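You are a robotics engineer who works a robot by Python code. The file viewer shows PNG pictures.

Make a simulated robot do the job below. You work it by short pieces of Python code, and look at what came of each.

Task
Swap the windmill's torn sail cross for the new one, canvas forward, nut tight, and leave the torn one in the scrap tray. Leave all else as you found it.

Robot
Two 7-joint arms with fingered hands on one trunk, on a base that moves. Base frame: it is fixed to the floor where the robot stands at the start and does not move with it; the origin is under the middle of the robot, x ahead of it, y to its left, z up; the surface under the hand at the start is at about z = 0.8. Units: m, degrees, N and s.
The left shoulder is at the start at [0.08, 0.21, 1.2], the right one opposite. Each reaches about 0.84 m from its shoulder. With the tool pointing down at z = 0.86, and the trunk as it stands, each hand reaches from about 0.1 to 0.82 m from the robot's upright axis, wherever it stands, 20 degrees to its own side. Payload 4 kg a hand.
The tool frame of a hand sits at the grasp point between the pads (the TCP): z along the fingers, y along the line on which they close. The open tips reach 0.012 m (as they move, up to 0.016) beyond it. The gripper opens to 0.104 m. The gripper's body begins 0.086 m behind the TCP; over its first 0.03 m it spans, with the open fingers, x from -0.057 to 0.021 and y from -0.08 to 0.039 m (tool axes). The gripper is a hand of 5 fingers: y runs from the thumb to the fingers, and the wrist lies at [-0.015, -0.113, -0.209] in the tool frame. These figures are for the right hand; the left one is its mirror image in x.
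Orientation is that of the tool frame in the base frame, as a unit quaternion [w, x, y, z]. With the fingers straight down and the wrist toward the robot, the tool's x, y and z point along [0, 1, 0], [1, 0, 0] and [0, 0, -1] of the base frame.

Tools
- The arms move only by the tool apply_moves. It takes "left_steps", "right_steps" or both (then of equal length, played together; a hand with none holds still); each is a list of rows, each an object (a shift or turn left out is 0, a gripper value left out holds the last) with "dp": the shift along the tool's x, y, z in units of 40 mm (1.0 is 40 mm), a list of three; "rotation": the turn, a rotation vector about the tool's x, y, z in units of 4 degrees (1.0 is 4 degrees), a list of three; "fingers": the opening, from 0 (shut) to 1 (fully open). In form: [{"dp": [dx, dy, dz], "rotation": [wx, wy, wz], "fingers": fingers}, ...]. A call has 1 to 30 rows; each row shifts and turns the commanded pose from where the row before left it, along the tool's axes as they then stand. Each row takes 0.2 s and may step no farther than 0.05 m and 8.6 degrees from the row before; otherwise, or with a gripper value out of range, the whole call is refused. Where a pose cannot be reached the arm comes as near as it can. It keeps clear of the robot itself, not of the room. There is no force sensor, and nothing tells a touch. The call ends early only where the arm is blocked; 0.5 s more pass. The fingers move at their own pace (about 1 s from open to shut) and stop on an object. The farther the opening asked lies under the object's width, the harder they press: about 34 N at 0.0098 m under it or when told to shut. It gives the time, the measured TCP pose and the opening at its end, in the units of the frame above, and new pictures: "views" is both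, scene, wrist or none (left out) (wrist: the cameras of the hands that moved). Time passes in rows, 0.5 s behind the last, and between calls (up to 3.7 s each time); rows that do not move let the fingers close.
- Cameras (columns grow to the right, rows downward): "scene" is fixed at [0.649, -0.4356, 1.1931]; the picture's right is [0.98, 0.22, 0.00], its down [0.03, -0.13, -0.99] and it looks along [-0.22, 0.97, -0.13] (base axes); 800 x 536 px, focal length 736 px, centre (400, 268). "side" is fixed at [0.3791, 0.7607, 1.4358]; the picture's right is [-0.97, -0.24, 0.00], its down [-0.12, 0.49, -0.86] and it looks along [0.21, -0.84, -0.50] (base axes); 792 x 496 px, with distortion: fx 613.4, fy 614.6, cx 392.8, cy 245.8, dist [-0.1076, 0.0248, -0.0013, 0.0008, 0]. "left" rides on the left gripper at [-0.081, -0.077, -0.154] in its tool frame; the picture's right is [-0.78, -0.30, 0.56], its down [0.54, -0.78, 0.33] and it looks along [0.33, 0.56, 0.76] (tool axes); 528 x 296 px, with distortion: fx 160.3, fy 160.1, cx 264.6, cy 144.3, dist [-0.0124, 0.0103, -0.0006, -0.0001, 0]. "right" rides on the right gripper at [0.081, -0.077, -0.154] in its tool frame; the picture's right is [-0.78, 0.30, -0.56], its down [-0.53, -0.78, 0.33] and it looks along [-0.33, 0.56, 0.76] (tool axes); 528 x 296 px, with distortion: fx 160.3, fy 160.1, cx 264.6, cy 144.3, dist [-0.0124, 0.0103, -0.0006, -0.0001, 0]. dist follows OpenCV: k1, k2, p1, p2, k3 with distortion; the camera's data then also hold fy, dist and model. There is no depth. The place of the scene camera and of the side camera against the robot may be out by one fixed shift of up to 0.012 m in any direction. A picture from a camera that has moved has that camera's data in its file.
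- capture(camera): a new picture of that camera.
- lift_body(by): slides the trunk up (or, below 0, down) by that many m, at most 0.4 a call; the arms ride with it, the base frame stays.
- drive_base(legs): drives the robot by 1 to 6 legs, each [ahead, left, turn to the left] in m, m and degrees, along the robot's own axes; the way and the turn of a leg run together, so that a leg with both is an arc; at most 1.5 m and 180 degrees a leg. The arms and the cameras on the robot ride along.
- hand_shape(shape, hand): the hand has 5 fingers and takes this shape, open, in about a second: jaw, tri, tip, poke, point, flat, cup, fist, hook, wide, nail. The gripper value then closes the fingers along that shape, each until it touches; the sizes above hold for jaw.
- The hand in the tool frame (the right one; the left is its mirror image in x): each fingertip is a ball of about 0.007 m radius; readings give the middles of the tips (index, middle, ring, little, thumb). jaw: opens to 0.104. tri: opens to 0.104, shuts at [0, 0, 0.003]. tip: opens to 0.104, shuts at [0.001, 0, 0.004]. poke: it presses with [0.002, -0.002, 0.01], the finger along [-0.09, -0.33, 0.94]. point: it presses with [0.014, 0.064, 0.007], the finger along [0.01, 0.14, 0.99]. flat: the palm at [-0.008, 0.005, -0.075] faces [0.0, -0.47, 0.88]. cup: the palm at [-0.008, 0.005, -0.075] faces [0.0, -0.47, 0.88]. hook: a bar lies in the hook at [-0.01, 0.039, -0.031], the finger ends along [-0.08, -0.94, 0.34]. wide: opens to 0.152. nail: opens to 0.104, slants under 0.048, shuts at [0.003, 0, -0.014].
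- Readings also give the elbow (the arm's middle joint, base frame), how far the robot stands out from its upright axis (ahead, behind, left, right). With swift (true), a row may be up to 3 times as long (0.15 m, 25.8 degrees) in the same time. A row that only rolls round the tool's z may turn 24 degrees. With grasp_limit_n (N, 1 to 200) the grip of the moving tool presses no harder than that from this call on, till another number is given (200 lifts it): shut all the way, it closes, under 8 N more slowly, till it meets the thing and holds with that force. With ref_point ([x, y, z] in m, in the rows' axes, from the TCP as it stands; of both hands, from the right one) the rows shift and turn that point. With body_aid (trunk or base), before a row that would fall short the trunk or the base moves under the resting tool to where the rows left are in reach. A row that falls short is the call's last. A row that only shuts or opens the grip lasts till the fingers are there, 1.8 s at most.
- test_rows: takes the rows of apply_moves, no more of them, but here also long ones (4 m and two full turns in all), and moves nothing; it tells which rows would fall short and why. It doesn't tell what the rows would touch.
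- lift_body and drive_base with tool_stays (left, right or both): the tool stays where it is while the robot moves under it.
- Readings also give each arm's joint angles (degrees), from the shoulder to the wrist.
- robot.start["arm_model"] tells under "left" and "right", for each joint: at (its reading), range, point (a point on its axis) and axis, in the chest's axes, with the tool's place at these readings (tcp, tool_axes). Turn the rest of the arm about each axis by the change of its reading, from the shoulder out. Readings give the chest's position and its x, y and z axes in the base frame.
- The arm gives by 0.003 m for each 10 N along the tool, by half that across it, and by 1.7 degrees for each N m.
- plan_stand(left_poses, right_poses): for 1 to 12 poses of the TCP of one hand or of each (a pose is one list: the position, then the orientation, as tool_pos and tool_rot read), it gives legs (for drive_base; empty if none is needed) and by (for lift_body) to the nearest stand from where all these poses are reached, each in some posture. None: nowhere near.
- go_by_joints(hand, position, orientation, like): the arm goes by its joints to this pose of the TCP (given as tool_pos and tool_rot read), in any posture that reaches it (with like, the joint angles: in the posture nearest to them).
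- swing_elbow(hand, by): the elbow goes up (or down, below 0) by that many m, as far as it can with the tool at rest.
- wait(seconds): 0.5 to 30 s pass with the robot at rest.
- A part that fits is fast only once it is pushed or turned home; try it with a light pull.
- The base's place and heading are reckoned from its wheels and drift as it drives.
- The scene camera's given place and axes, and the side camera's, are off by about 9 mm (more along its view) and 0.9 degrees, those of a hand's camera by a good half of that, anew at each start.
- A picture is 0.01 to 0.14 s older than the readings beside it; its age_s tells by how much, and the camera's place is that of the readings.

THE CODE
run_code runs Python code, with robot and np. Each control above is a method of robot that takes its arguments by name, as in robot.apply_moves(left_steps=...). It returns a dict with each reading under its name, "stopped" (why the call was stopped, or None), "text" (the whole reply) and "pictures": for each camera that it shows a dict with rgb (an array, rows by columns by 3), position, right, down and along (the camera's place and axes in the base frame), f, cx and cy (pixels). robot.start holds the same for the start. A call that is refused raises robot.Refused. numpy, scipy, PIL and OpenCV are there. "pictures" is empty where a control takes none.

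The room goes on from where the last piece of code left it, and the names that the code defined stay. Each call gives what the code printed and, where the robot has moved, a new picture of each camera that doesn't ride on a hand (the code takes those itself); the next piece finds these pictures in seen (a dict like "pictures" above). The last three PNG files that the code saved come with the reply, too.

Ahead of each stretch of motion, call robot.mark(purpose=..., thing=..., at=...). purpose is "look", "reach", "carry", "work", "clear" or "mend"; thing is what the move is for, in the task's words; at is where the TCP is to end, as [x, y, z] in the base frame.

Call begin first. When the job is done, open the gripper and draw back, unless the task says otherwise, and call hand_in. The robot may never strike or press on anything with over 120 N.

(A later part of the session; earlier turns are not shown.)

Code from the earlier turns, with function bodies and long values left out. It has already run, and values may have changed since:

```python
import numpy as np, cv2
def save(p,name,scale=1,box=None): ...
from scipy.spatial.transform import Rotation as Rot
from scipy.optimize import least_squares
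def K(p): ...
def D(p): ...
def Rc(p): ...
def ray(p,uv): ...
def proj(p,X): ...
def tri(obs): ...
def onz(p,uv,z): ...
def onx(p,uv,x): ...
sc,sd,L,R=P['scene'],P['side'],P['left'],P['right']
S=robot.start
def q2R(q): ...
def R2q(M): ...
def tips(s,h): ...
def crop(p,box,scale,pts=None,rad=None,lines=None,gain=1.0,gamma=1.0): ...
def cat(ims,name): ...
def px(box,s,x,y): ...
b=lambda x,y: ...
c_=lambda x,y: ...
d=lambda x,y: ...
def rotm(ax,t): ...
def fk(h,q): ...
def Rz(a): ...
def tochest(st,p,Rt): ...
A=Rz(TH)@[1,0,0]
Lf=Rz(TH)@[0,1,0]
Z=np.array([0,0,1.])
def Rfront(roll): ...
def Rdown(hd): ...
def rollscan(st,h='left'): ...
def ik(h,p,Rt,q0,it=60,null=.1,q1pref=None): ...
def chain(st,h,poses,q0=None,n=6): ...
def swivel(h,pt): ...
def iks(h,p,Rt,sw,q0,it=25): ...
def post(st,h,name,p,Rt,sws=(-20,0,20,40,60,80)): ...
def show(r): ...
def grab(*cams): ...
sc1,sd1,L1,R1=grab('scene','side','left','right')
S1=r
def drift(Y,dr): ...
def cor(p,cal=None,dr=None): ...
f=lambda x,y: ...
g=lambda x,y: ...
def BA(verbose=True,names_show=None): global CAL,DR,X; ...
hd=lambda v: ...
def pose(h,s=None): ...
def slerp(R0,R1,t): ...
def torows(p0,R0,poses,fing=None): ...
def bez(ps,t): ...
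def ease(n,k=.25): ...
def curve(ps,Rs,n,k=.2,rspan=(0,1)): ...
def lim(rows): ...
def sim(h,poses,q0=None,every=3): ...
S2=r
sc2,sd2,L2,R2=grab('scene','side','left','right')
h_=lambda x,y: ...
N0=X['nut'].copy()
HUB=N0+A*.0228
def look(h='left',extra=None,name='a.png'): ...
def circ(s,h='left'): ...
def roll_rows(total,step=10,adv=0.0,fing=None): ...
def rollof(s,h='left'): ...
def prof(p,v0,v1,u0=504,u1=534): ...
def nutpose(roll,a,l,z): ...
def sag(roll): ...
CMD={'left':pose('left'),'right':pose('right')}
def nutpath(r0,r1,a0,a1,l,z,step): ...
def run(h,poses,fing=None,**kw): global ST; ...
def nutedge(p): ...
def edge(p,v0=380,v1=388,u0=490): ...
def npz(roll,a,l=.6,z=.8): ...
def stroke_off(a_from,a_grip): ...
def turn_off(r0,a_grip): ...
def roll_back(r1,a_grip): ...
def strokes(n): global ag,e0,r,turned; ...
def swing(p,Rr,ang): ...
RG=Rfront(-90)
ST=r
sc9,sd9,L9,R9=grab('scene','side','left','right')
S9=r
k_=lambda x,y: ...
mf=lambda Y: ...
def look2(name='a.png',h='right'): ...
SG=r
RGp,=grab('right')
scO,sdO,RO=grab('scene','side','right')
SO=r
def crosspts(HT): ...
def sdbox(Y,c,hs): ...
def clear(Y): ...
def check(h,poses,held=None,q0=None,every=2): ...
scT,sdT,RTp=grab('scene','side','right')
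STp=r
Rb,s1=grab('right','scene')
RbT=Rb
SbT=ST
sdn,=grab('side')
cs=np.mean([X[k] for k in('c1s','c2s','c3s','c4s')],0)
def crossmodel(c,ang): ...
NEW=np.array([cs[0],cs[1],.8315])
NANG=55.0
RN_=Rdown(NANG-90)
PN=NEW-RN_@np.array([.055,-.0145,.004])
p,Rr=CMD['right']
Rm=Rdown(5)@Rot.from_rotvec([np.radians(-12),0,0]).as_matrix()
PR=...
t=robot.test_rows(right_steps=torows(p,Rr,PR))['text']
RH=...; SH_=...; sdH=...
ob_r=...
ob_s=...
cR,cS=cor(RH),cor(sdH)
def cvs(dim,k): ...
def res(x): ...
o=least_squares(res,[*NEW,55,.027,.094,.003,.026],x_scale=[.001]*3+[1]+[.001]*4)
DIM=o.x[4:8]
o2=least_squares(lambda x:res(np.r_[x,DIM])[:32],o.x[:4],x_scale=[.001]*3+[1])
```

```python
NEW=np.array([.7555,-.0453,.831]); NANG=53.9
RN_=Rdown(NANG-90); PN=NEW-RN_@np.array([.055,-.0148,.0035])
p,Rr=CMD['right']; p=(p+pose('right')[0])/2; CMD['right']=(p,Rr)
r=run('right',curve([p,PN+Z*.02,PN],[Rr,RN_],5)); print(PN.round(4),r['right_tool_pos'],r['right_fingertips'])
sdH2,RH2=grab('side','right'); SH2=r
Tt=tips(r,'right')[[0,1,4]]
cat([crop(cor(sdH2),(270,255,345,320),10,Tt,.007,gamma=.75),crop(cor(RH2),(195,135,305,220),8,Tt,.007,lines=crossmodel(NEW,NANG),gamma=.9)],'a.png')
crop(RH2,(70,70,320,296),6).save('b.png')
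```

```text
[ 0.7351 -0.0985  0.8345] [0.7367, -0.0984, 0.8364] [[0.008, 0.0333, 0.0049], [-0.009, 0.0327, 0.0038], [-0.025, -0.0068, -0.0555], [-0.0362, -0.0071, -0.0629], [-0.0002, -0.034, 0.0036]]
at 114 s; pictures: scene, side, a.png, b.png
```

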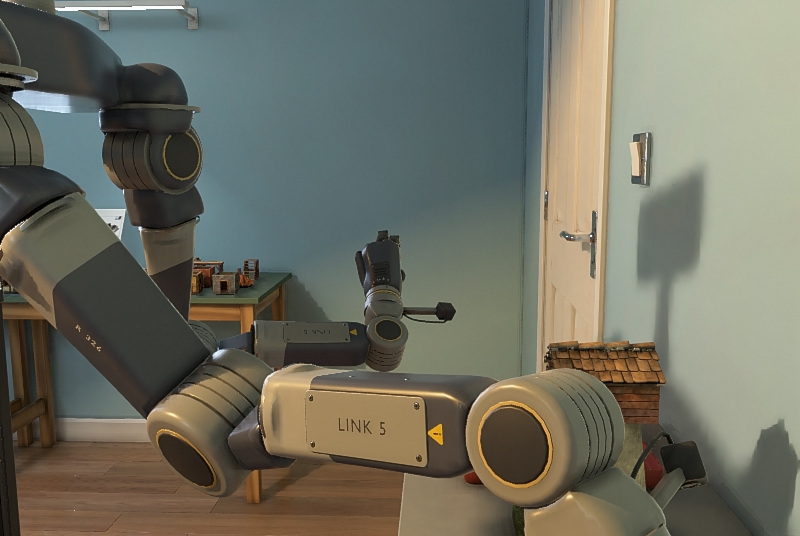

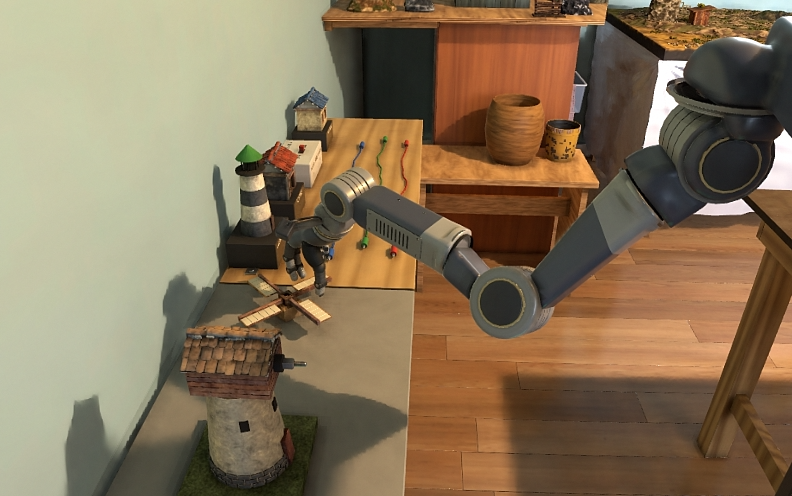

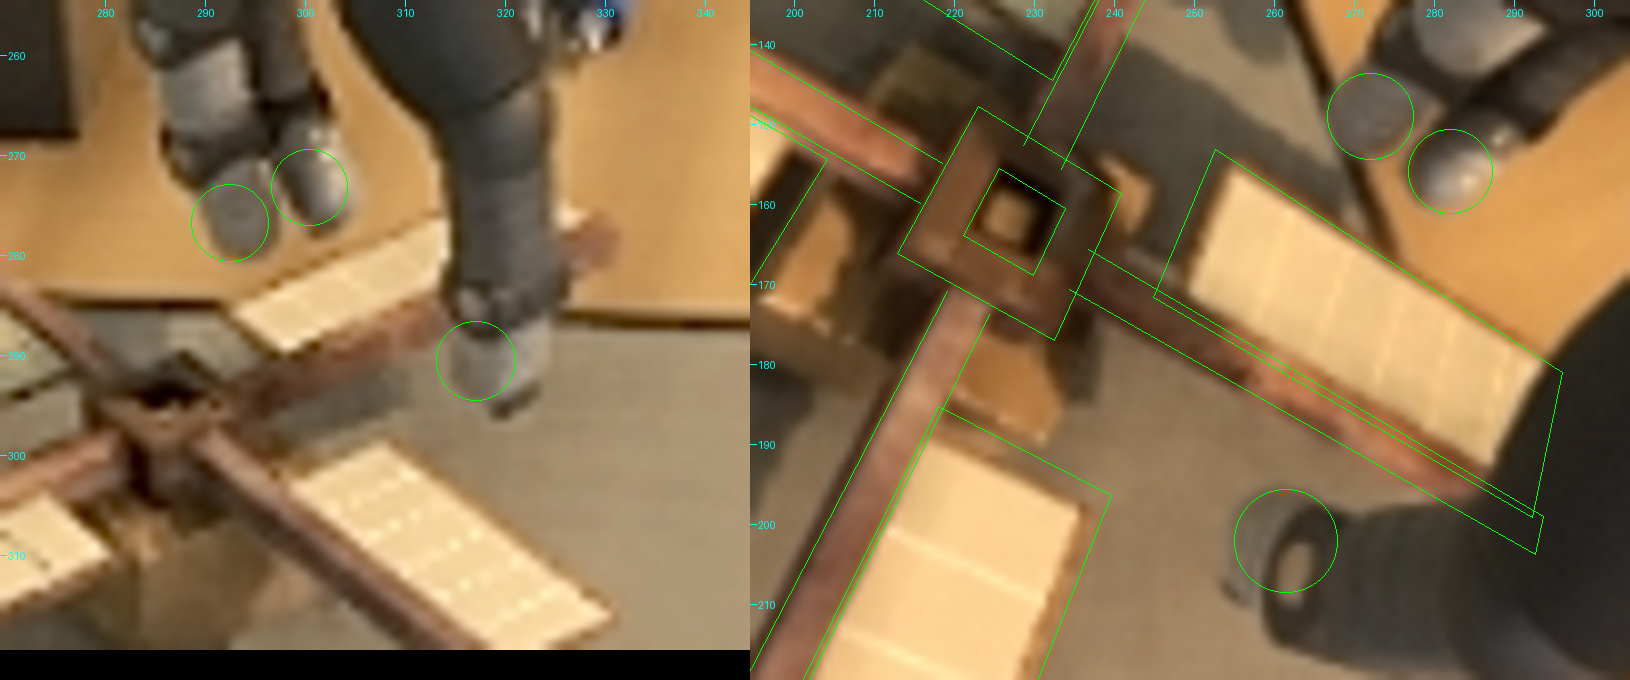

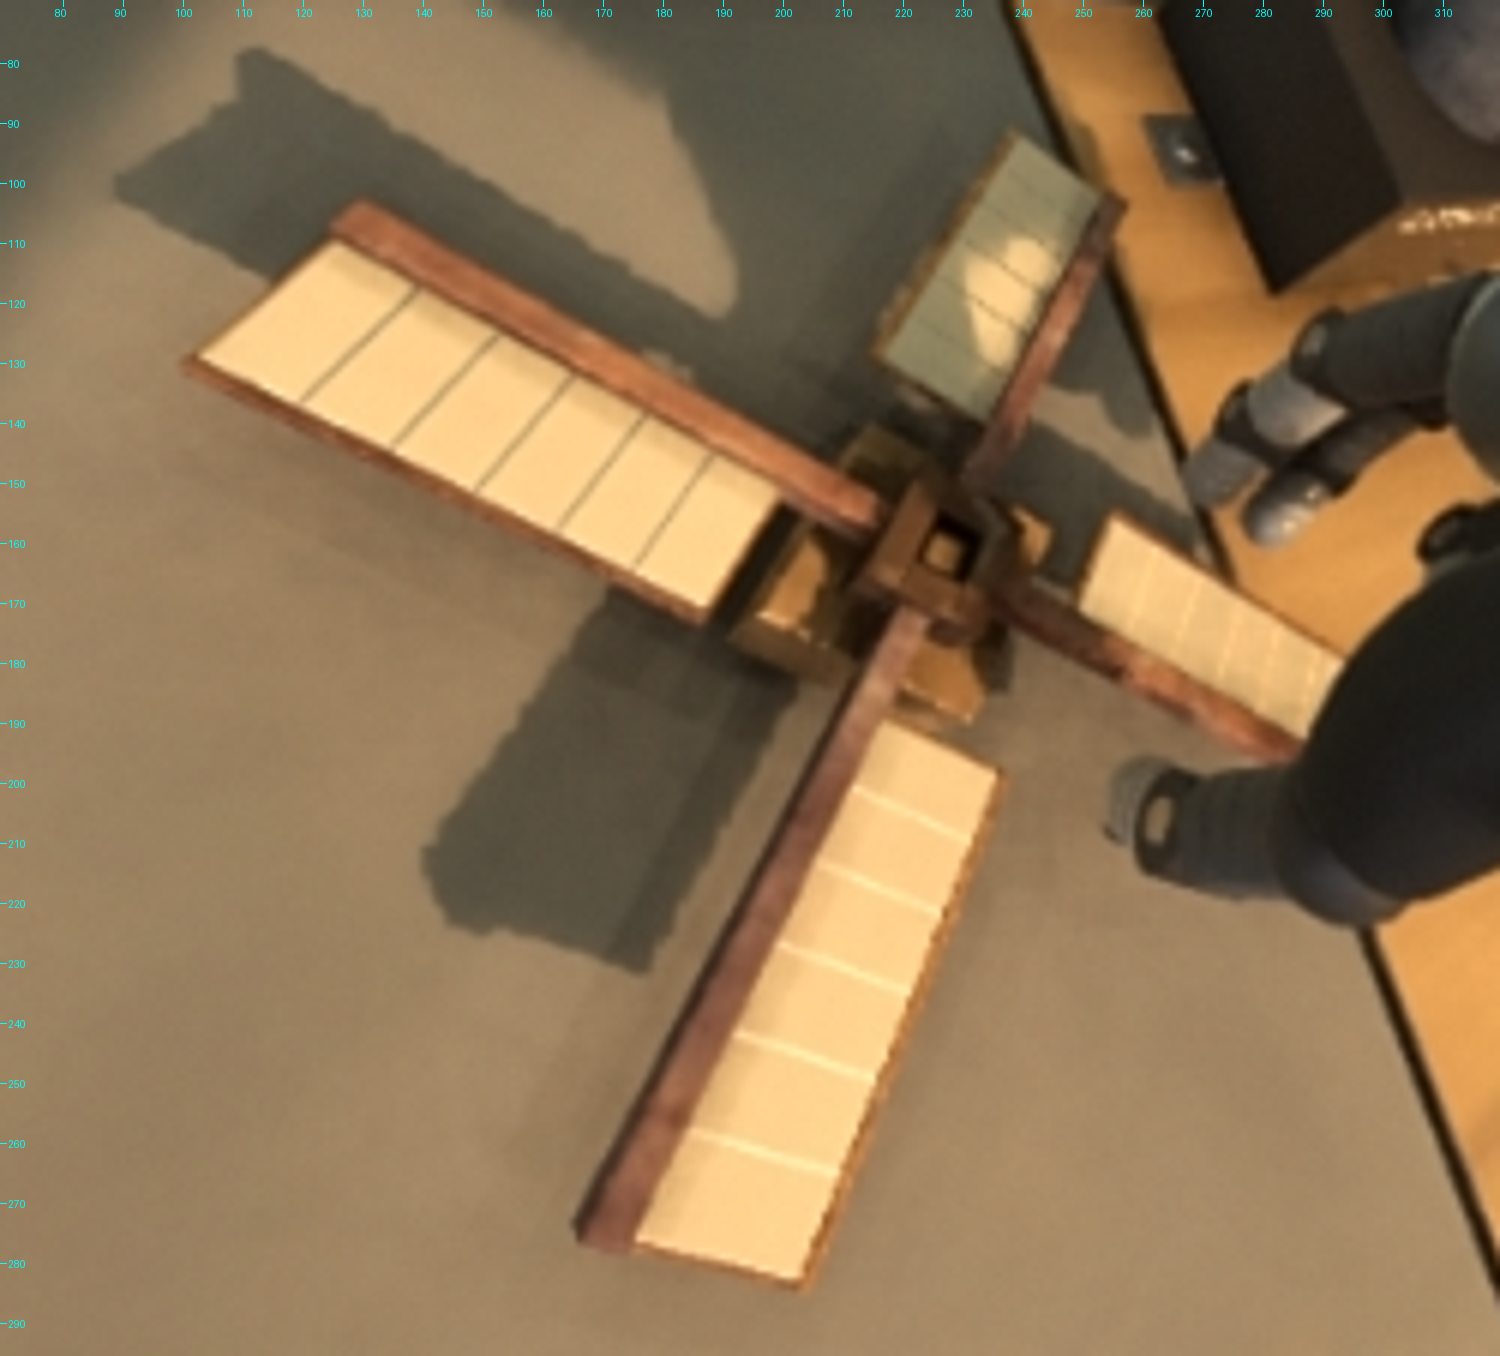

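```python
def toolcam(pairs,h):
    ps=[];Rs=[]
    for p_,s in pairs:
        t,Rt=pose(h,s); ps.append(Rt.T@(p_['position']-t)); Rs.append(Rc(p_)@Rt)
    M=Rot.from_matrix(np.array(Rs)).mean().as_matrix(); c=dict(pairs[0][0]); c.pop('pre',None)
    c['position']=np.mean(ps,0); c['right'],c['down'],c['along']=M; print('mount',c['position'].round(4),np.std(ps,0).round(4)); return c
RC0=toolcam([(R,S),(R1,S1),(R2,S2),(R9,S9),(RGp,SG),(RO,SO),(RTp,STp),(RH,SH_),(RH2,SH2),(RbT,SbT)],'right')
RCt=cor(RC0)
# cross frame in the tool: sail 2 is the gripped one (along -x), sail 0 along +x
def fr(k,which,h=0.0):
    v={'of':(.095,.0275,0),'if':(.0255,.0275,0),'hole':(0,0,.007),'st':(.095,0,.004),
       'os':(DIM[1],DIM[2],.0015),'ol':(DIM[1],DIM[3],.0015),'il':(DIM[0],DIM[3],.0015),'is':(DIM[0],DIM[2],.0015)}[which]
    v=Rz(90*k)@np.array(v); return v*[1,-1,-1]
def fitcross(obs,box,s,x0=(.057,-.014,.004,0,0,0)):
    Y=np.array([fr(k,w) for k,w,_ in obs]); U=np.array([px(box,s,*u) for _,_,u in obs])
    f=lambda x:(proj(RCt,x[:3]+Y@Rot.from_rotvec(np.radians(x[3:])).as_matrix().T)-U).ravel()
    o=least_squares(f,x0,x_scale=[.001]*3+[1]*3); print('hub mm',(o.x[:3]*1000).round(1),'rot deg',o.x[3:].round(1),'rms',np.std(o.fun).round(2)); return o.x
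obsN=[(0,'of',(184,362)),(0,'if',(702,620)),(1,'of',(805,1289)),(1,'if',(1005,772)),(3,'of',(1014,131)),(3,'if',(872,353)),(2,'if',(1113,511)),
(0,'ol',(198,355)),(0,'il',(700,607)),(1,'ol',(800,1278)),(1,'il',(998,772)),(3,'ol',(1020,140)),(3,'il',(880,355)),(2,'il',(1116,518)),(0,'st',(347,213)),(1,'st',(610,1246)),(3,'st',(1118,203))]
fitcross(obsN,(70,70),6)
print('torn, gripped, off the shaft')
xT=fitcross([(2,'if',(503,316)),(1,'if',(406,531)),(3,'if',(302,183)),(0,'if',(150,396)),(3,'of',(428,3)),(3,'st',(514,60)),(0,'hole',(366,339))],(150,90),5)
print('torn, flat in tray, let go')
fitcross([(2,'if',(1258-750,251)),(1,'if',(1198-750,381)),(3,'if',(1143-750,171)),(0,'if',(1048-750,297)),(3,'of',(1214-750,61)),(0,'of',(783-750,166)),(1,'of',(1091-750,638)),(0,'hole',(1175-750,264))],(80,70),3)
print(pose('right',SbT)[0])
```

```text
mount [ 0.0814 -0.0772 -0.1548] [0.0012 0.0007 0.0007]
hub mm [ 53.5 -13.8   5. ] rot deg [ 0.9  0.1 -0. ] rms 0.88
torn, gripped, off the shaft
hub mm [ 60.6 -14.8   2.7] rot deg [3.2 1.8 2. ] rms 0.62
torn, flat in tray, let go
hub mm [ 60.1 -14.    7.2] rot deg [0.8 0.2 1.1] rms 1.19
[0.6564 0.4937 0.8168]
at 114 s; pictures: none, as the robot has not moved
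```

```python
p,Rr=CMD['right']; q=(p+Rr@np.array([-.0005,.001,.0012]),Rr)
r=run('right',[q,q],[None,0.0],grasp_limit_n=14); print(r['right_tool_pos'],r['right_gripper_width'],r['right_fingertips'])
Ra,=grab('right')
if .019<r['right_gripper_width']<.028:
    robot.mark(purpose='carry',thing='new sail cross to the shaft',at=[float(v) for v in N0+Z*.055+Lf*.015-A*.03])
    r=run('right',[(q[0]+Z*d,Rr) for d in (.004,.011,.02,.03)]); print(r['right_tool_pos'],r['right_gripper_width'],r['right_fingertips'])
Rb,s2=grab('right','side')
crop(Ra,(70,70,320,296),4).save('a.png'); crop(Rb,(70,70,320,296),6).save('b.png'); crop(s2,(230,235,345,335),8,gamma=.8).save('c.png')
```

```text
[0.7388, -0.099, 0.8334] 0.0263 [[0.0087, 0.0187, 0.0044], [-0.009, 0.0198, 0.0039], [-0.025, -0.0068, -0.0555], [-0.0362, -0.0071, -0.0629], [-0.0003, -0.0223, 0.0022]]
[0.7385, -0.0981, 0.8655] 0.0243 [[0.0087, 0.0187, 0.0044], [-0.009, 0.0198, 0.0039], [-0.0244, -0.0061, -0.0647], [-0.0361, -0.0073, -0.0703], [0.0008, -0.0206, 0.0024]]
at 117 s; pictures: scene, side, a.png, b.png, c.png
```

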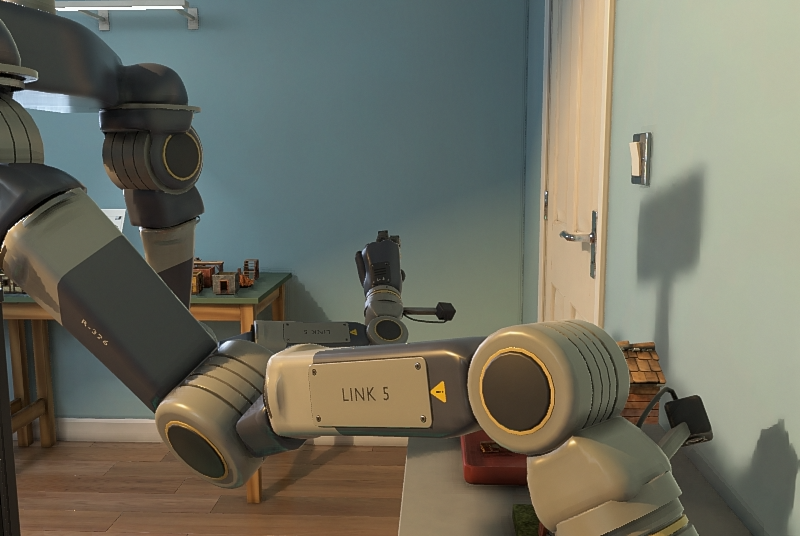

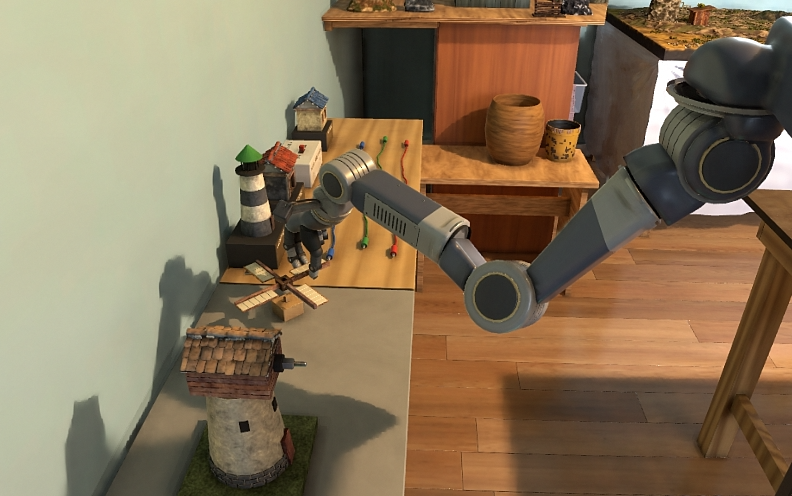

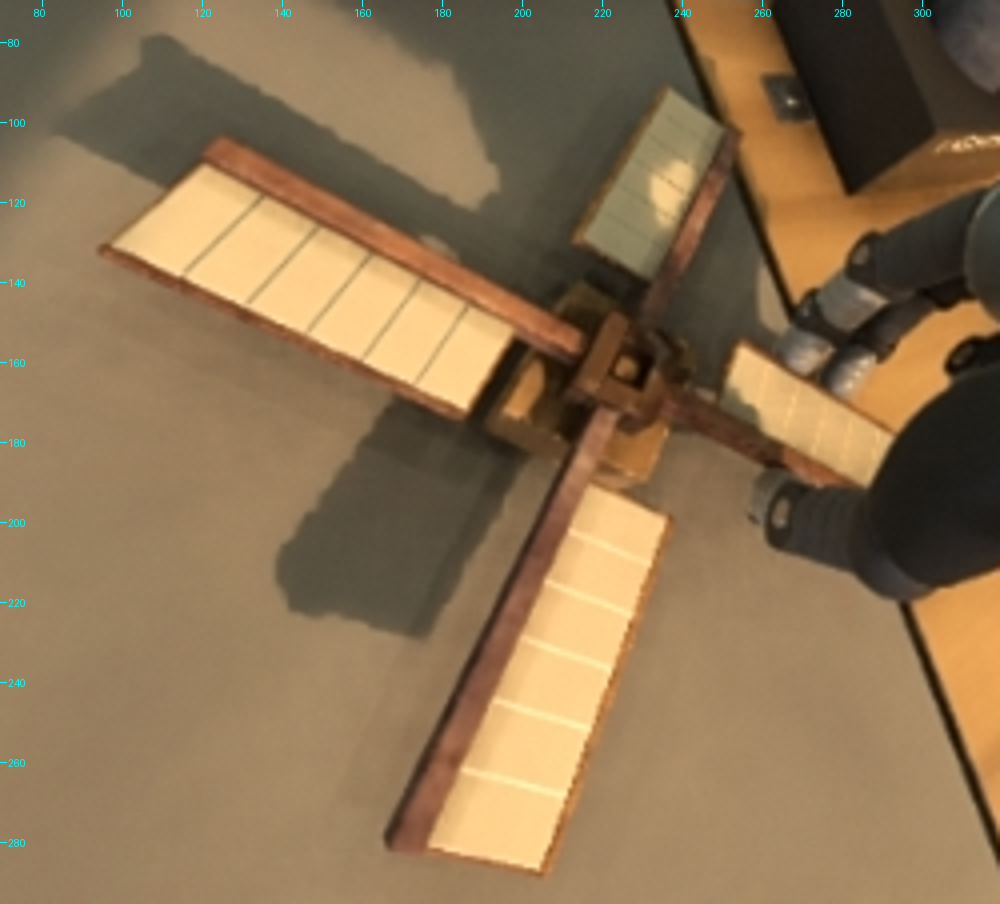

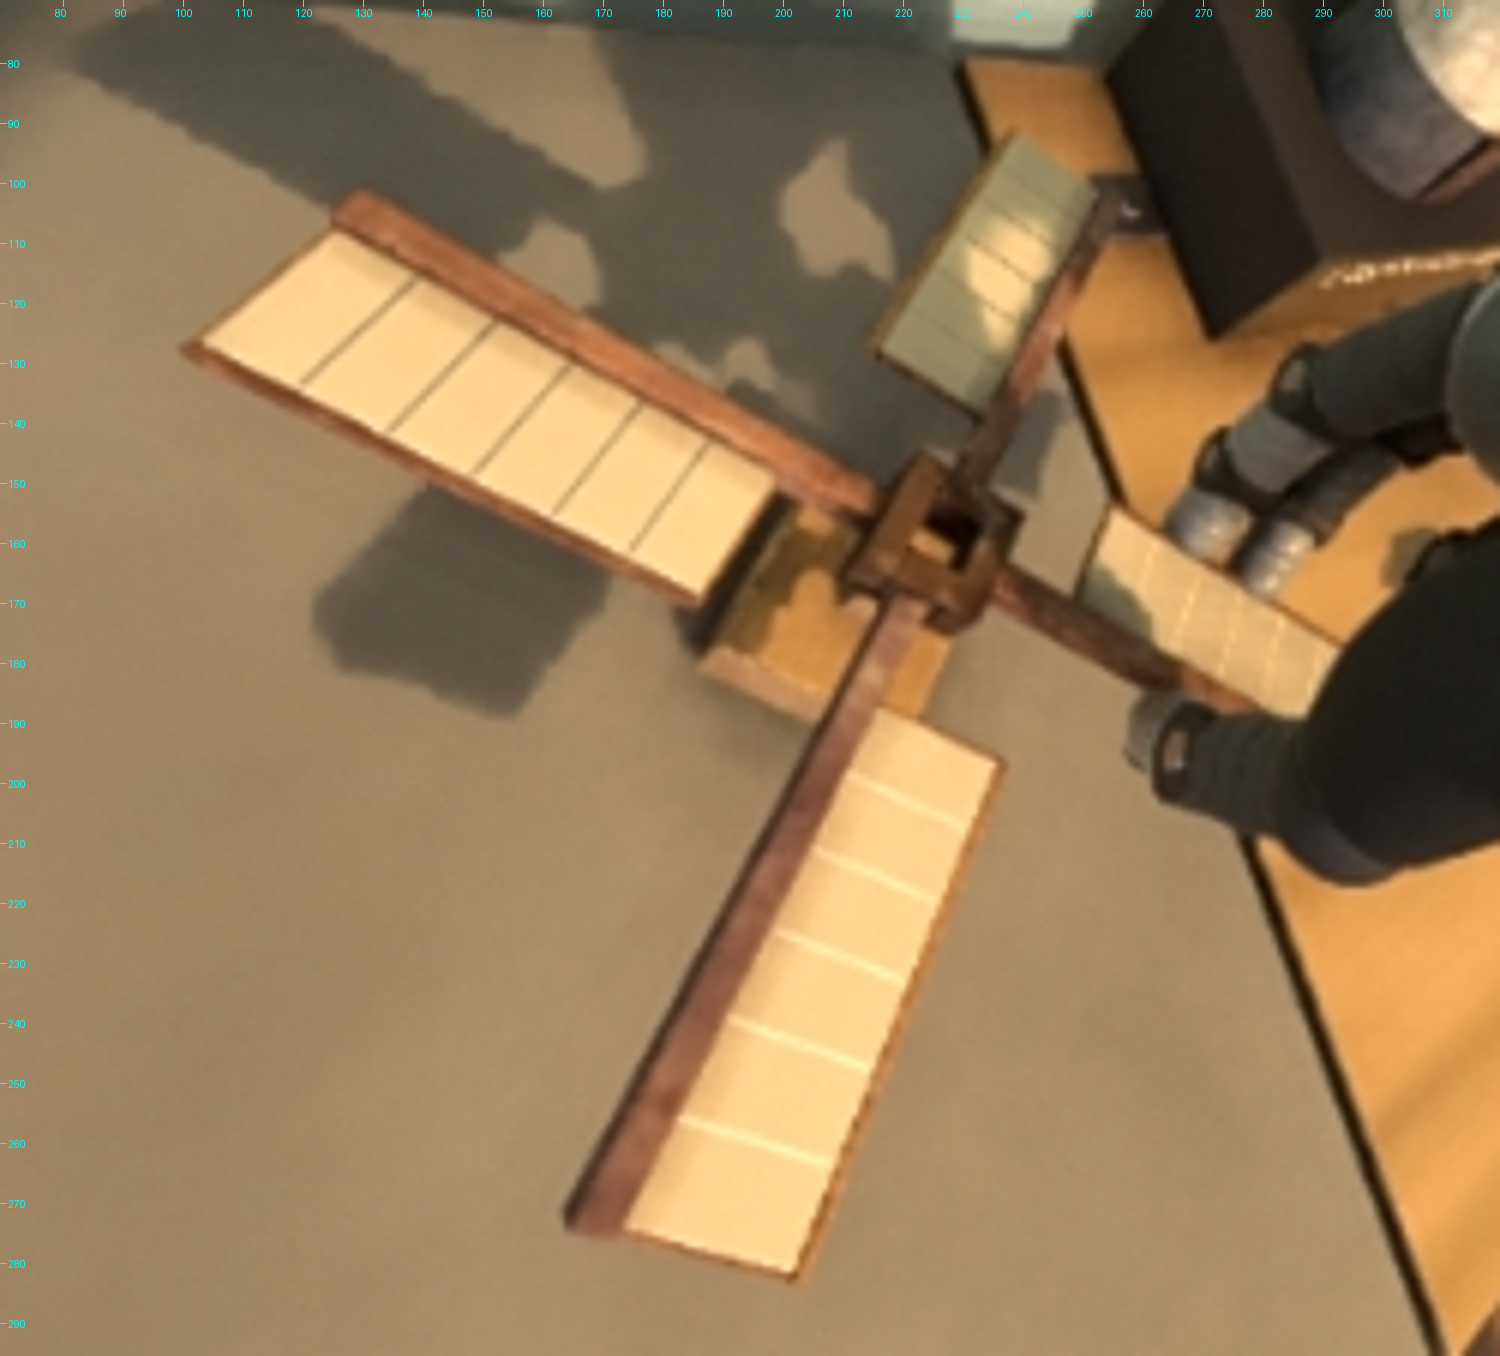

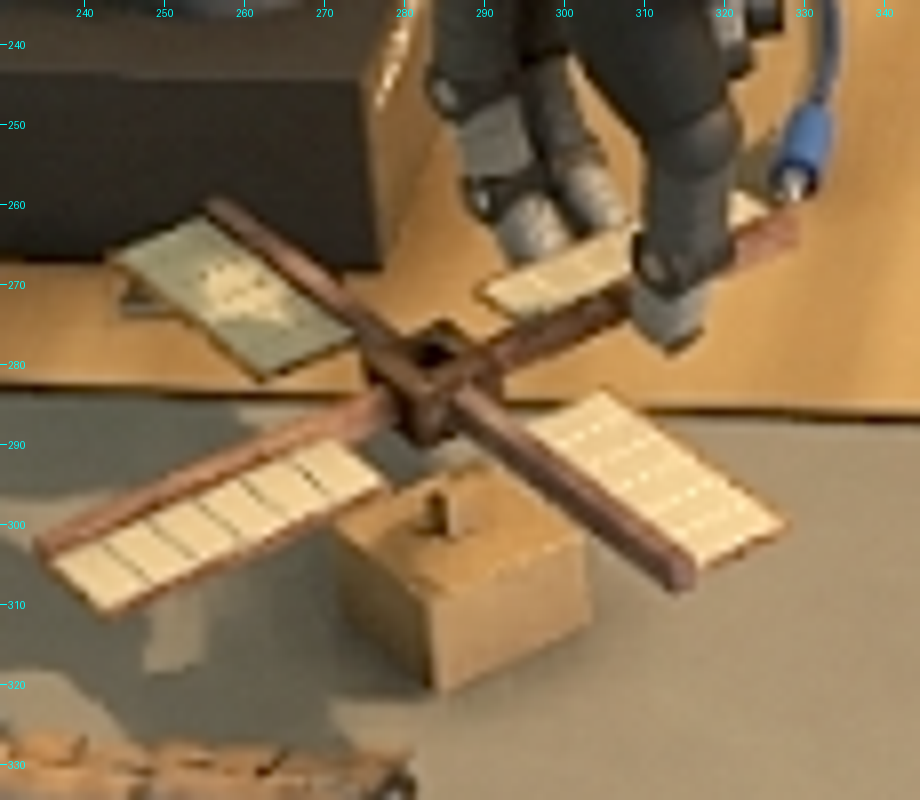

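```python
obsN=[(0,'of',(184,348)),(0,'if',(694,603)),(1,'of',(798,1282)),(1,'if',(1004,762)),(3,'of',(1012,130)),(3,'if',(871,350)),(2,'if',(1112,503)),
(0,'ol',(203,342)),(0,'il',(697,594)),(1,'ol',(793,1271)),(1,'il',(996,765)),(3,'ol',(1020,140)),(3,'il',(882,352)),(2,'il',(1116,511)),(0,'st',(348,201)),(1,'st',(598,1232))]
xN=fitcross(obsN,(70,70),6); HT=xN[:3].copy()
AX0=N0+Lf*.0006+Z*.0007    # shaft axis at the nut-face station
def crosspose(a,l=0,z=0,rot=(0,0,0)):
    Rt=RG@Rot.from_rotvec(np.radians(rot)).as_matrix()
    return AX0+(A*a+Lf*l+Z*z)/1000-Rt@HT,Rt
PI,RI=crosspose(-18)
p,Rr=CMD['right']
PR=curve([p,p+[-.04,.01,.09],[.52,-.02,1.04],[.49,.22,1.035],PI-A*.03,PI],[Rr,RI],29,k=.13,rspan=(.03,.85))
check('right',PR,crosspts(HT)); print(lim(torows(p,Rr,PR)))
print(robot.test_rows(right_steps=torows(p,Rr,PR))['text'])
```

```text
hub mm [ 54.6 -12.8   4.4] rot deg [ 1.5 -1.1  0.5] rms 0.9
1 [ 0.73  -0.098  0.874] [  3.  49.  37.  64. -34. -68.  10.] e0.000 hand mill 0.190 table 0.062 wall 0.138 | held mill 0.180 table 0.070 wall 0.071 body 0.66
3 [ 0.708 -0.089  0.903] [ -1.  42.  36.  79. -29. -68.   0.] e0.000 hand mill 0.166 table 0.089 wall 0.157 | held mill 0.166 table 0.082 wall 0.091 body 0.63
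5 [ 0.675 -0.071  0.935] [ -6.  31.  34.  95. -22. -67.  -9.] e0.000 hand mill 0.139 table 0.115 wall 0.188 | held mill 0.144 table 0.092 wall 0.124 body 0.59
7 [ 0.64  -0.042  0.962] [ -7.  19.  28. 110. -16. -65. -14.] e0.000 hand mill 0.140 table 0.138 wall 0.221 | held mill 0.115 table 0.100 wall 0.162 body 0.55
9 [ 0.606 -0.005  0.985] [ -4.   7.  17. 121. -14. -59. -17.] e0.000 hand mill 0.165 table 0.158 wall 0.253 | held mill 0.090 table 0.101 wall 0.200 body 0.52
11 [0.576 0.038 1.002] [ -9.  -4.  14. 129. -15. -49. -20.] e0.000 hand mill 0.146 table 0.174 wall 0.276 | held mill 0.087 table 0.097 wall 0.234 body 0.49
13 [0.554 0.084 1.015] [-26. -14.  20. 133. -23. -40. -18.] e0.000 hand mill 0.117 table 0.187 wall 0.293 | held mill 0.049 table 0.091 wall 0.263 body 0.47
15 [0.539 0.131 1.023] [-33. -20.  18. 134. -30. -32. -19.] e0.000 hand mill 0.096 table 0.195 wall 0.304 | held mill 0.034 table 0.085 wall 0.283 body 0.45
17 [0.531 0.174 1.028] [-40. -22.  20. 132. -29. -25. -28.] e0.000 hand mill 0.085 table 0.185 wall 0.309 | held mill 0.045 table 0.079 wall 0.297 body 0.45
19 [0.531 0.211 1.03 ] [-55. -23.  32. 129. -18. -20. -44.] e0.000 hand mill 0.074 table 0.170 wall 0.309 | held mill 0.059 table 0.076 wall 0.304 body 0.46
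21 [0.537 0.24  1.031] [-78. -28.  52. 126.  -3. -17. -58.] e0.000 hand mill 0.066 table 0.152 wall 0.304 | held mill 0.056 table 0.077 wall 0.305 body 0.48
23 [0.548 0.26  1.03 ] [-95. -37.  65. 122.   5. -14. -62.] e0.000 hand mill 0.056 table 0.139 wall 0.293 | held mill 0.045 table 0.081 wall 0.300 body 0.49
25 [0.56 0.27 1.03] [-101.  -35.   70.  119.    7.  -15.  -64.] e0.000 hand mill 0.047 table 0.132 wall 0.279 | held mill 0.037 table 0.080 wall 0.287 body 0.51
27 [0.567 0.273 1.029] [-103.  -35.   73.  118.    8.  -15.  -65.] e0.000 hand mill 0.043 table 0.129 wall 0.272 | held mill 0.032 table 0.080 wall 0.279 body 0.52
28 [0.568 0.273 1.029] [-103.  -34.   73.  118.    9.  -15.  -66.] e0.000 hand mill 0.043 table 0.129 wall 0.270 | held mill 0.031 table 0.080 wall 0.278 body 0.52
(np.float64(0.0276), np.float64(7.1))
every row is in reach
right fingertips at the last pose, as now bent (base frame): [[0.569, 0.293, 1.021], [0.569, 0.293, 1.039], [0.505, 0.256, 1.055], [0.5, 0.254, 1.066], [0.575, 0.253, 1.029]]
at 117 s; pictures: scene, side
```

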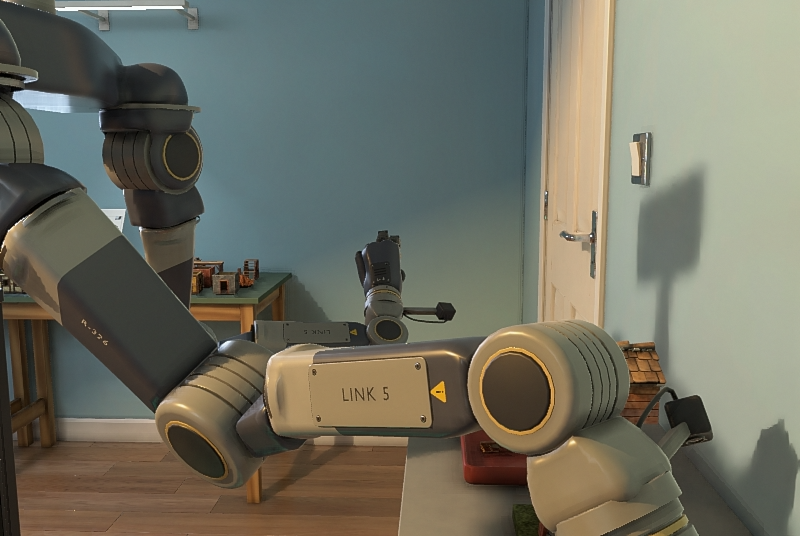

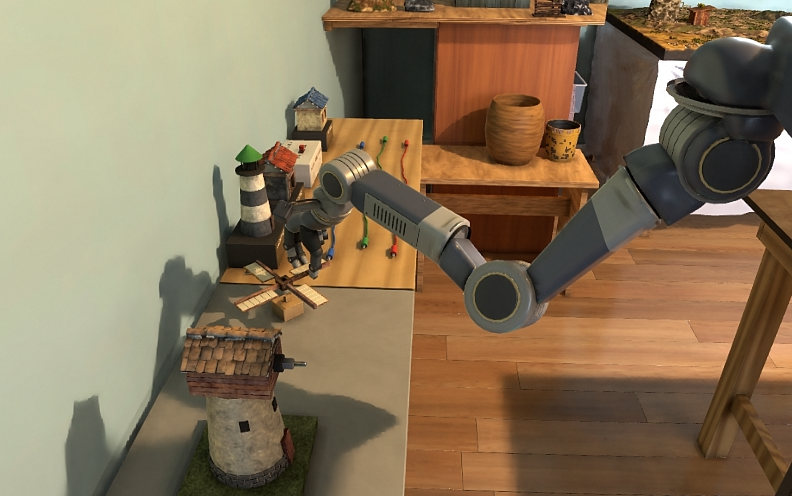

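```python
PR=curve([p,p+[-.04,.01,.10],[.53,-.04,1.05],[.49,.21,1.035],PI-A*.03,PI],[Rr,RI],29,k=.13,rspan=(.02,.73))
check('right',PR,crosspts(HT),every=3); l_=lim(torows(p,Rr,PR)); print(l_)
t=robot.test_rows(right_steps=torows(p,Rr,PR))['text']; print(t[:60])
if t.startswith('every') and l_[1]<8.6:
    r=run('right',PR); show(r); print(r['right_fingertips'],PI)
    scI,sdI,RIp=grab('scene','side','right'); SI=r
    cat([crop(scI,(460,275,570,500),5,gamma=.7),crop(sdI,(265,275,375,460),6,gamma=.7)],'a.png')
    crop(RIp,(70,70,320,296),6,gamma=.8).save('b.png')
```

```text
2 [ 0.722 -0.096  0.889] [  1.  45.  36.  71. -31. -67.   4.] e0.000 hand mill 0.180 table 0.076 wall 0.145 | held mill 0.173 table 0.074 wall 0.078 body 0.65
5 [ 0.677 -0.074  0.94 ] [ -5.  29.  33.  97. -19. -64. -14.] e0.000 hand mill 0.143 table 0.119 wall 0.188 | held mill 0.149 table 0.089 wall 0.126 body 0.60
8 [ 0.625 -0.032  0.981] [ -1.   9.  21. 117.  -6. -54. -26.] e0.000 hand mill 0.171 table 0.154 wall 0.238 | held mill 0.116 table 0.093 wall 0.187 body 0.55
11 [0.58  0.029 1.008] [-11.  -9.  24. 129.   6. -38. -43.] e0.000 hand mill 0.152 table 0.180 wall 0.277 | held mill 0.095 table 0.087 wall 0.245 body 0.51
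14 [0.548 0.098 1.024] [-33. -25.  33. 132.  10. -20. -54.] e0.000 hand mill 0.114 table 0.185 wall 0.304 | held mill 0.057 table 0.079 wall 0.288 body 0.47
17 [0.533 0.167 1.031] [-59. -35.  45. 130.  15. -11. -67.] e0.000 hand mill 0.091 table 0.170 wall 0.317 | held mill 0.058 table 0.076 wall 0.314 body 0.47
20 [0.535 0.223 1.032] [-84. -43.  59. 126.  18.  -9. -72.] e0.000 hand mill 0.073 table 0.150 wall 0.312 | held mill 0.062 table 0.082 wall 0.320 body 0.48
23 [0.548 0.259 1.03 ] [-93. -34.  65. 122.  16. -15. -75.] e0.000 hand mill 0.056 table 0.139 wall 0.293 | held mill 0.044 table 0.081 wall 0.300 body 0.49
26 [0.564 0.272 1.029] [-100.  -31.   72.  119.   18.  -16.  -78.] e0.000 hand mill 0.045 table 0.130 wall 0.274 | held mill 0.034 table 0.080 wall 0.282 body 0.51
28 [0.568 0.273 1.029] [-101.  -31.   73.  118.   20.  -16.  -79.] e0.000 hand mill 0.043 table 0.129 wall 0.270 | held mill 0.031 table 0.080 wall 0.278 body 0.52
(np.float64(0.0269), np.float64(8.19))
every row is in reach
right fingertips at the last pose, as 
stopped None t 123.0 base [0.0517, 0.2476, 10.3] chest [0.0519, 0.2517, 1.1999]
  left [0.3313, 0.8651, 1.0192] [0.015, -0.112, 0.7, 0.706] w 0.0178 tri q [62.8, 13.4, -48.4, 77.7, -116.9, -83.6, 111.7] elb [0.0956, 0.5305, 0.906]
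  right [0.5677, 0.274, 1.0309] [0.706, -0.06, 0.703, 0.061] w 0.0246 tri q [-98.8, -28.4, 73.2, 118.5, 26.5, -17.2, -88.1] elb [0.1948, -0.0892, 0.9393]
[[0.0087, 0.0187, 0.0044], [-0.0083, 0.018, 0.0031], [-0.0247, -0.0046, -0.0649], [-0.0376, -0.0061, -0.0708], [0.0008, -0.0206, 0.0024]] [0.5677729  0.27323024 1.02943341]
at 123 s; pictures: scene, side, a.png, b.png
```

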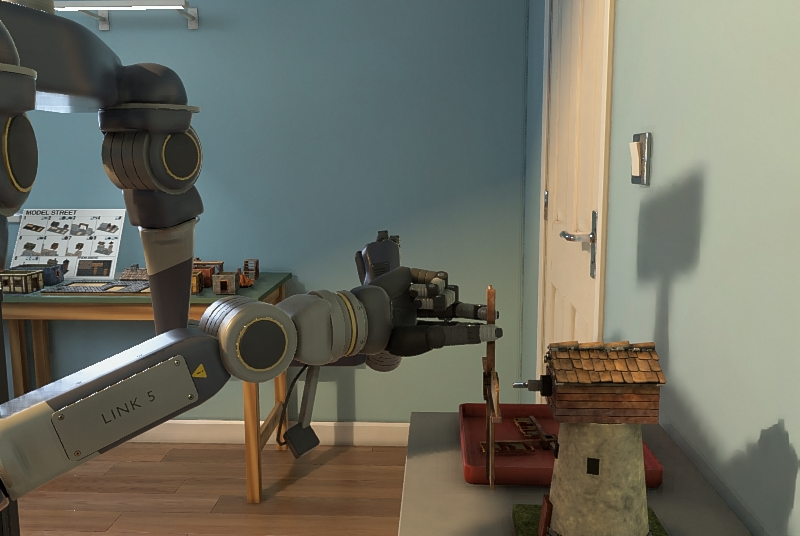

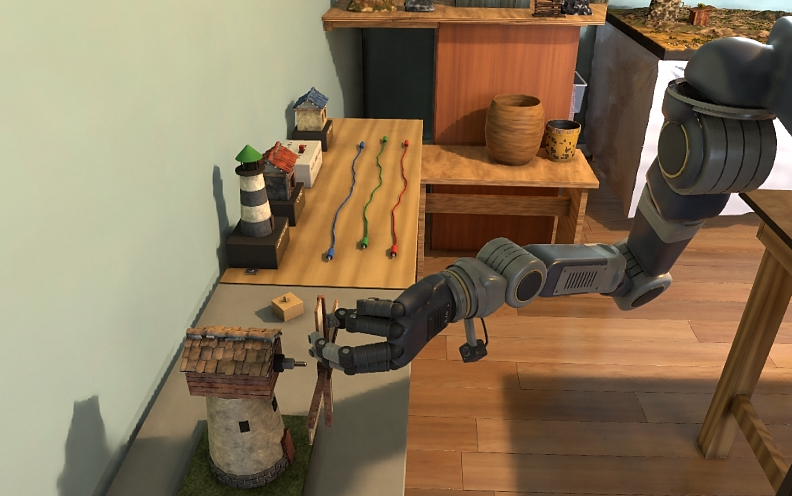

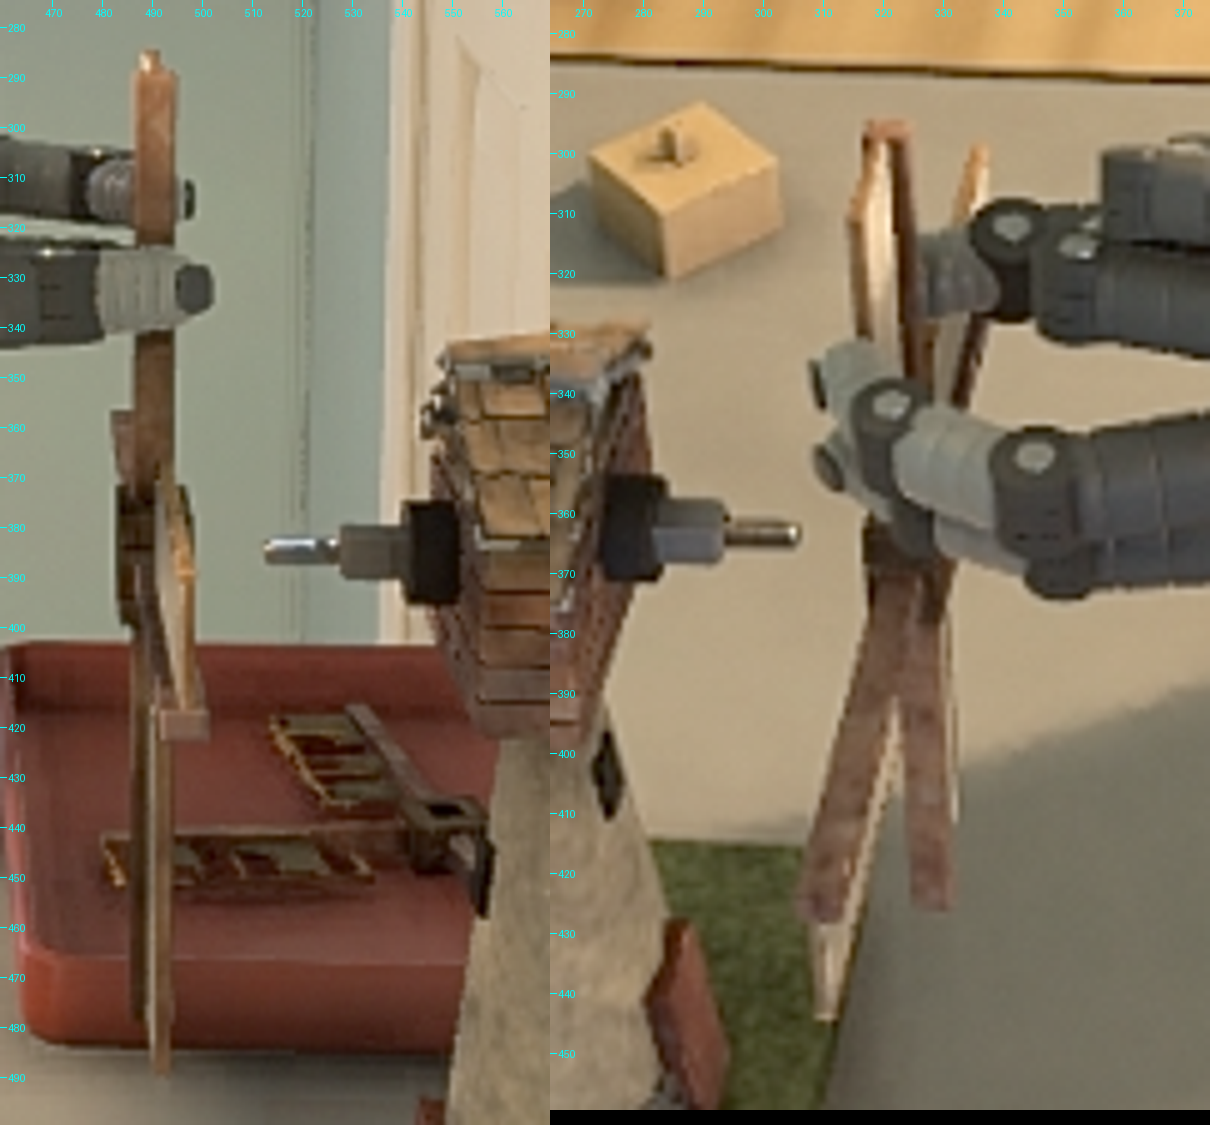

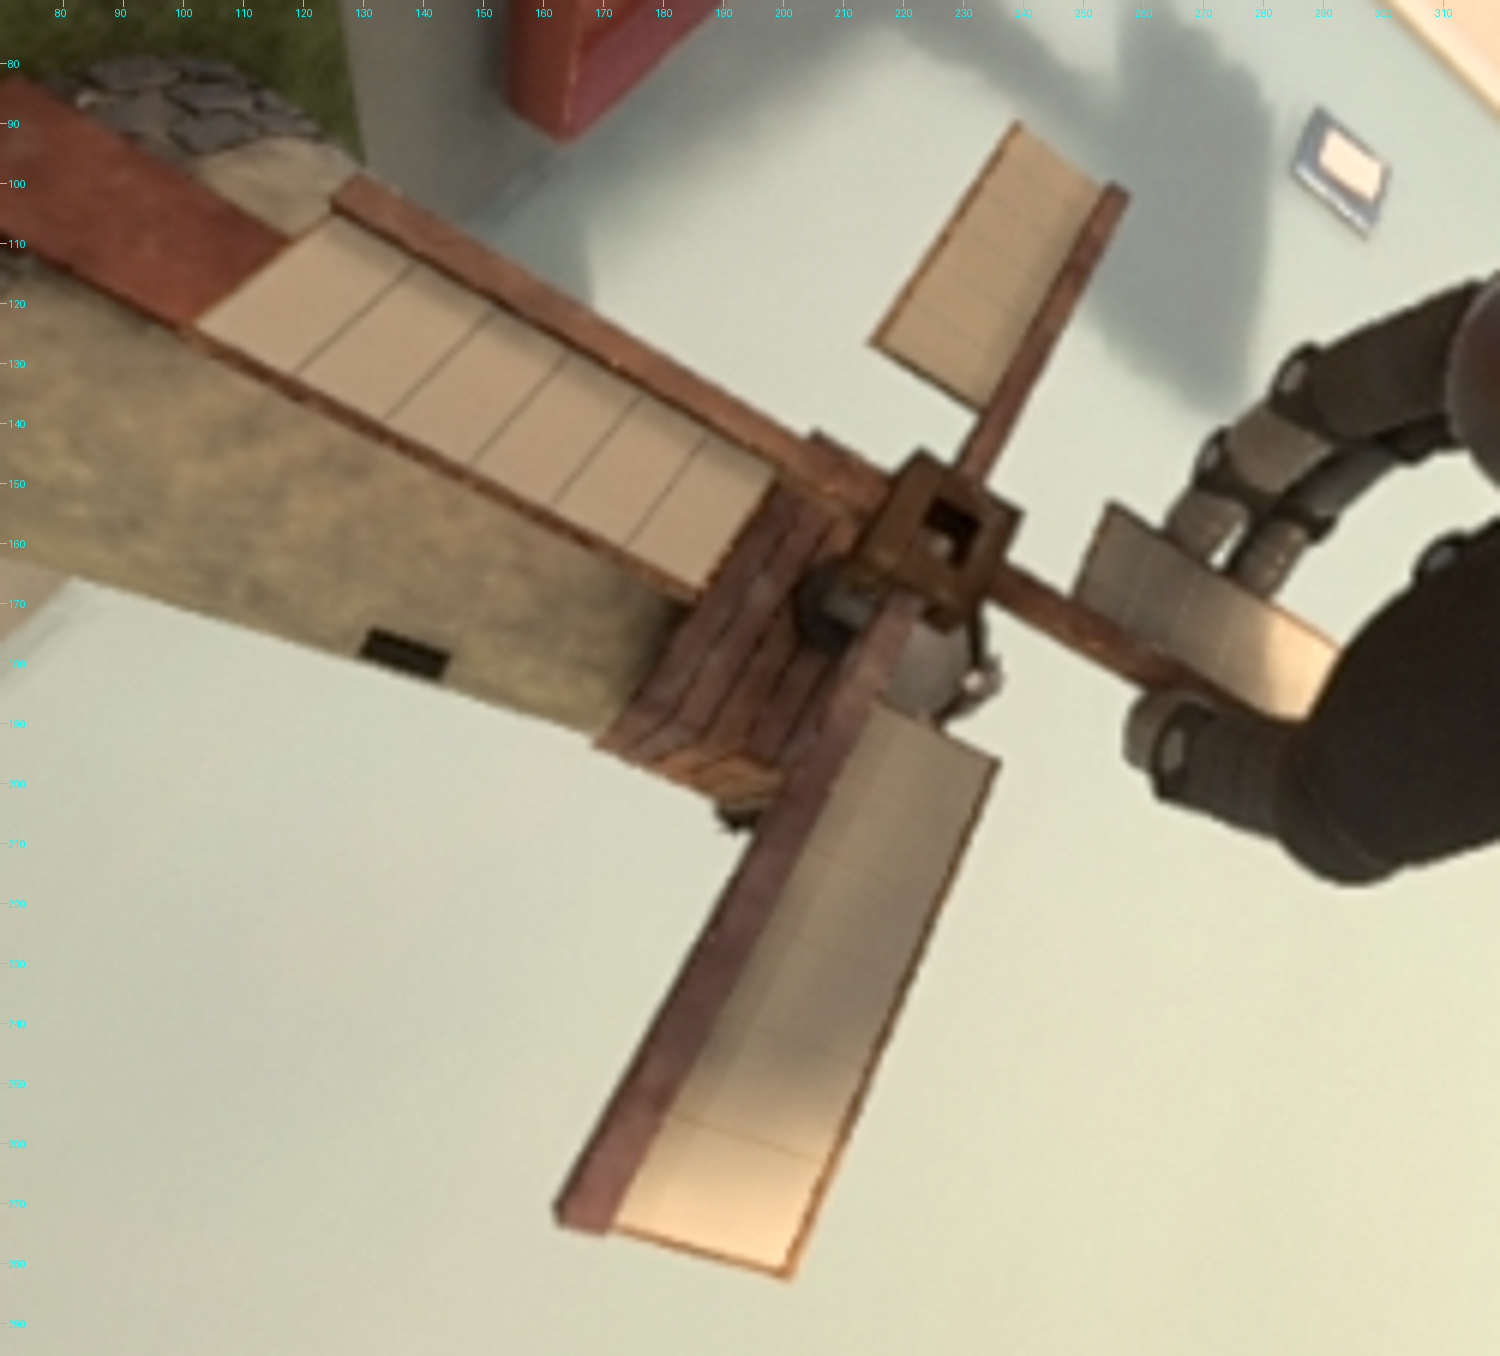

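```python
def pair(pa,pb,ua,ub,w=14,s=10):
    return [crop(pa,(ua[0]-w,ua[1]-w,ua[0]+w,ua[1]+w),s,gamma=.7),crop(pb,(ub[0]-w,ub[1]-w,ub[0]+w,ub[1]+w),s,gamma=.7)]
# predicted places of the same features if the cross were only shifted along the axis
names=['top','rtip','ltip','btip','rlat','blat','llat','tlat']
def overlay(ps,pd,sh,name='a.png'):
    Y=np.array([X[k] for k in names])+A*sh
    u=int(proj(cor(ps),HUB+A*sh)[0]); v=int(proj(cor(pd),HUB+A*sh)[0])
    cat([crop(cor(ps),(u-28,278,u+28,498),6,Y,gamma=.7),crop(cor(pd),(v-28,285,v+28,450),8,Y,gamma=.7),crop(cor(sc),(506,278,562,498),6,Y-A*sh,gamma=.7),crop(cor(sd),(258,285,314,450),8,Y-A*sh,gamma=.7)],name)
overlay(scI,sdI,-.0425)
```

```text
at 123 s; pictures: a.png
```

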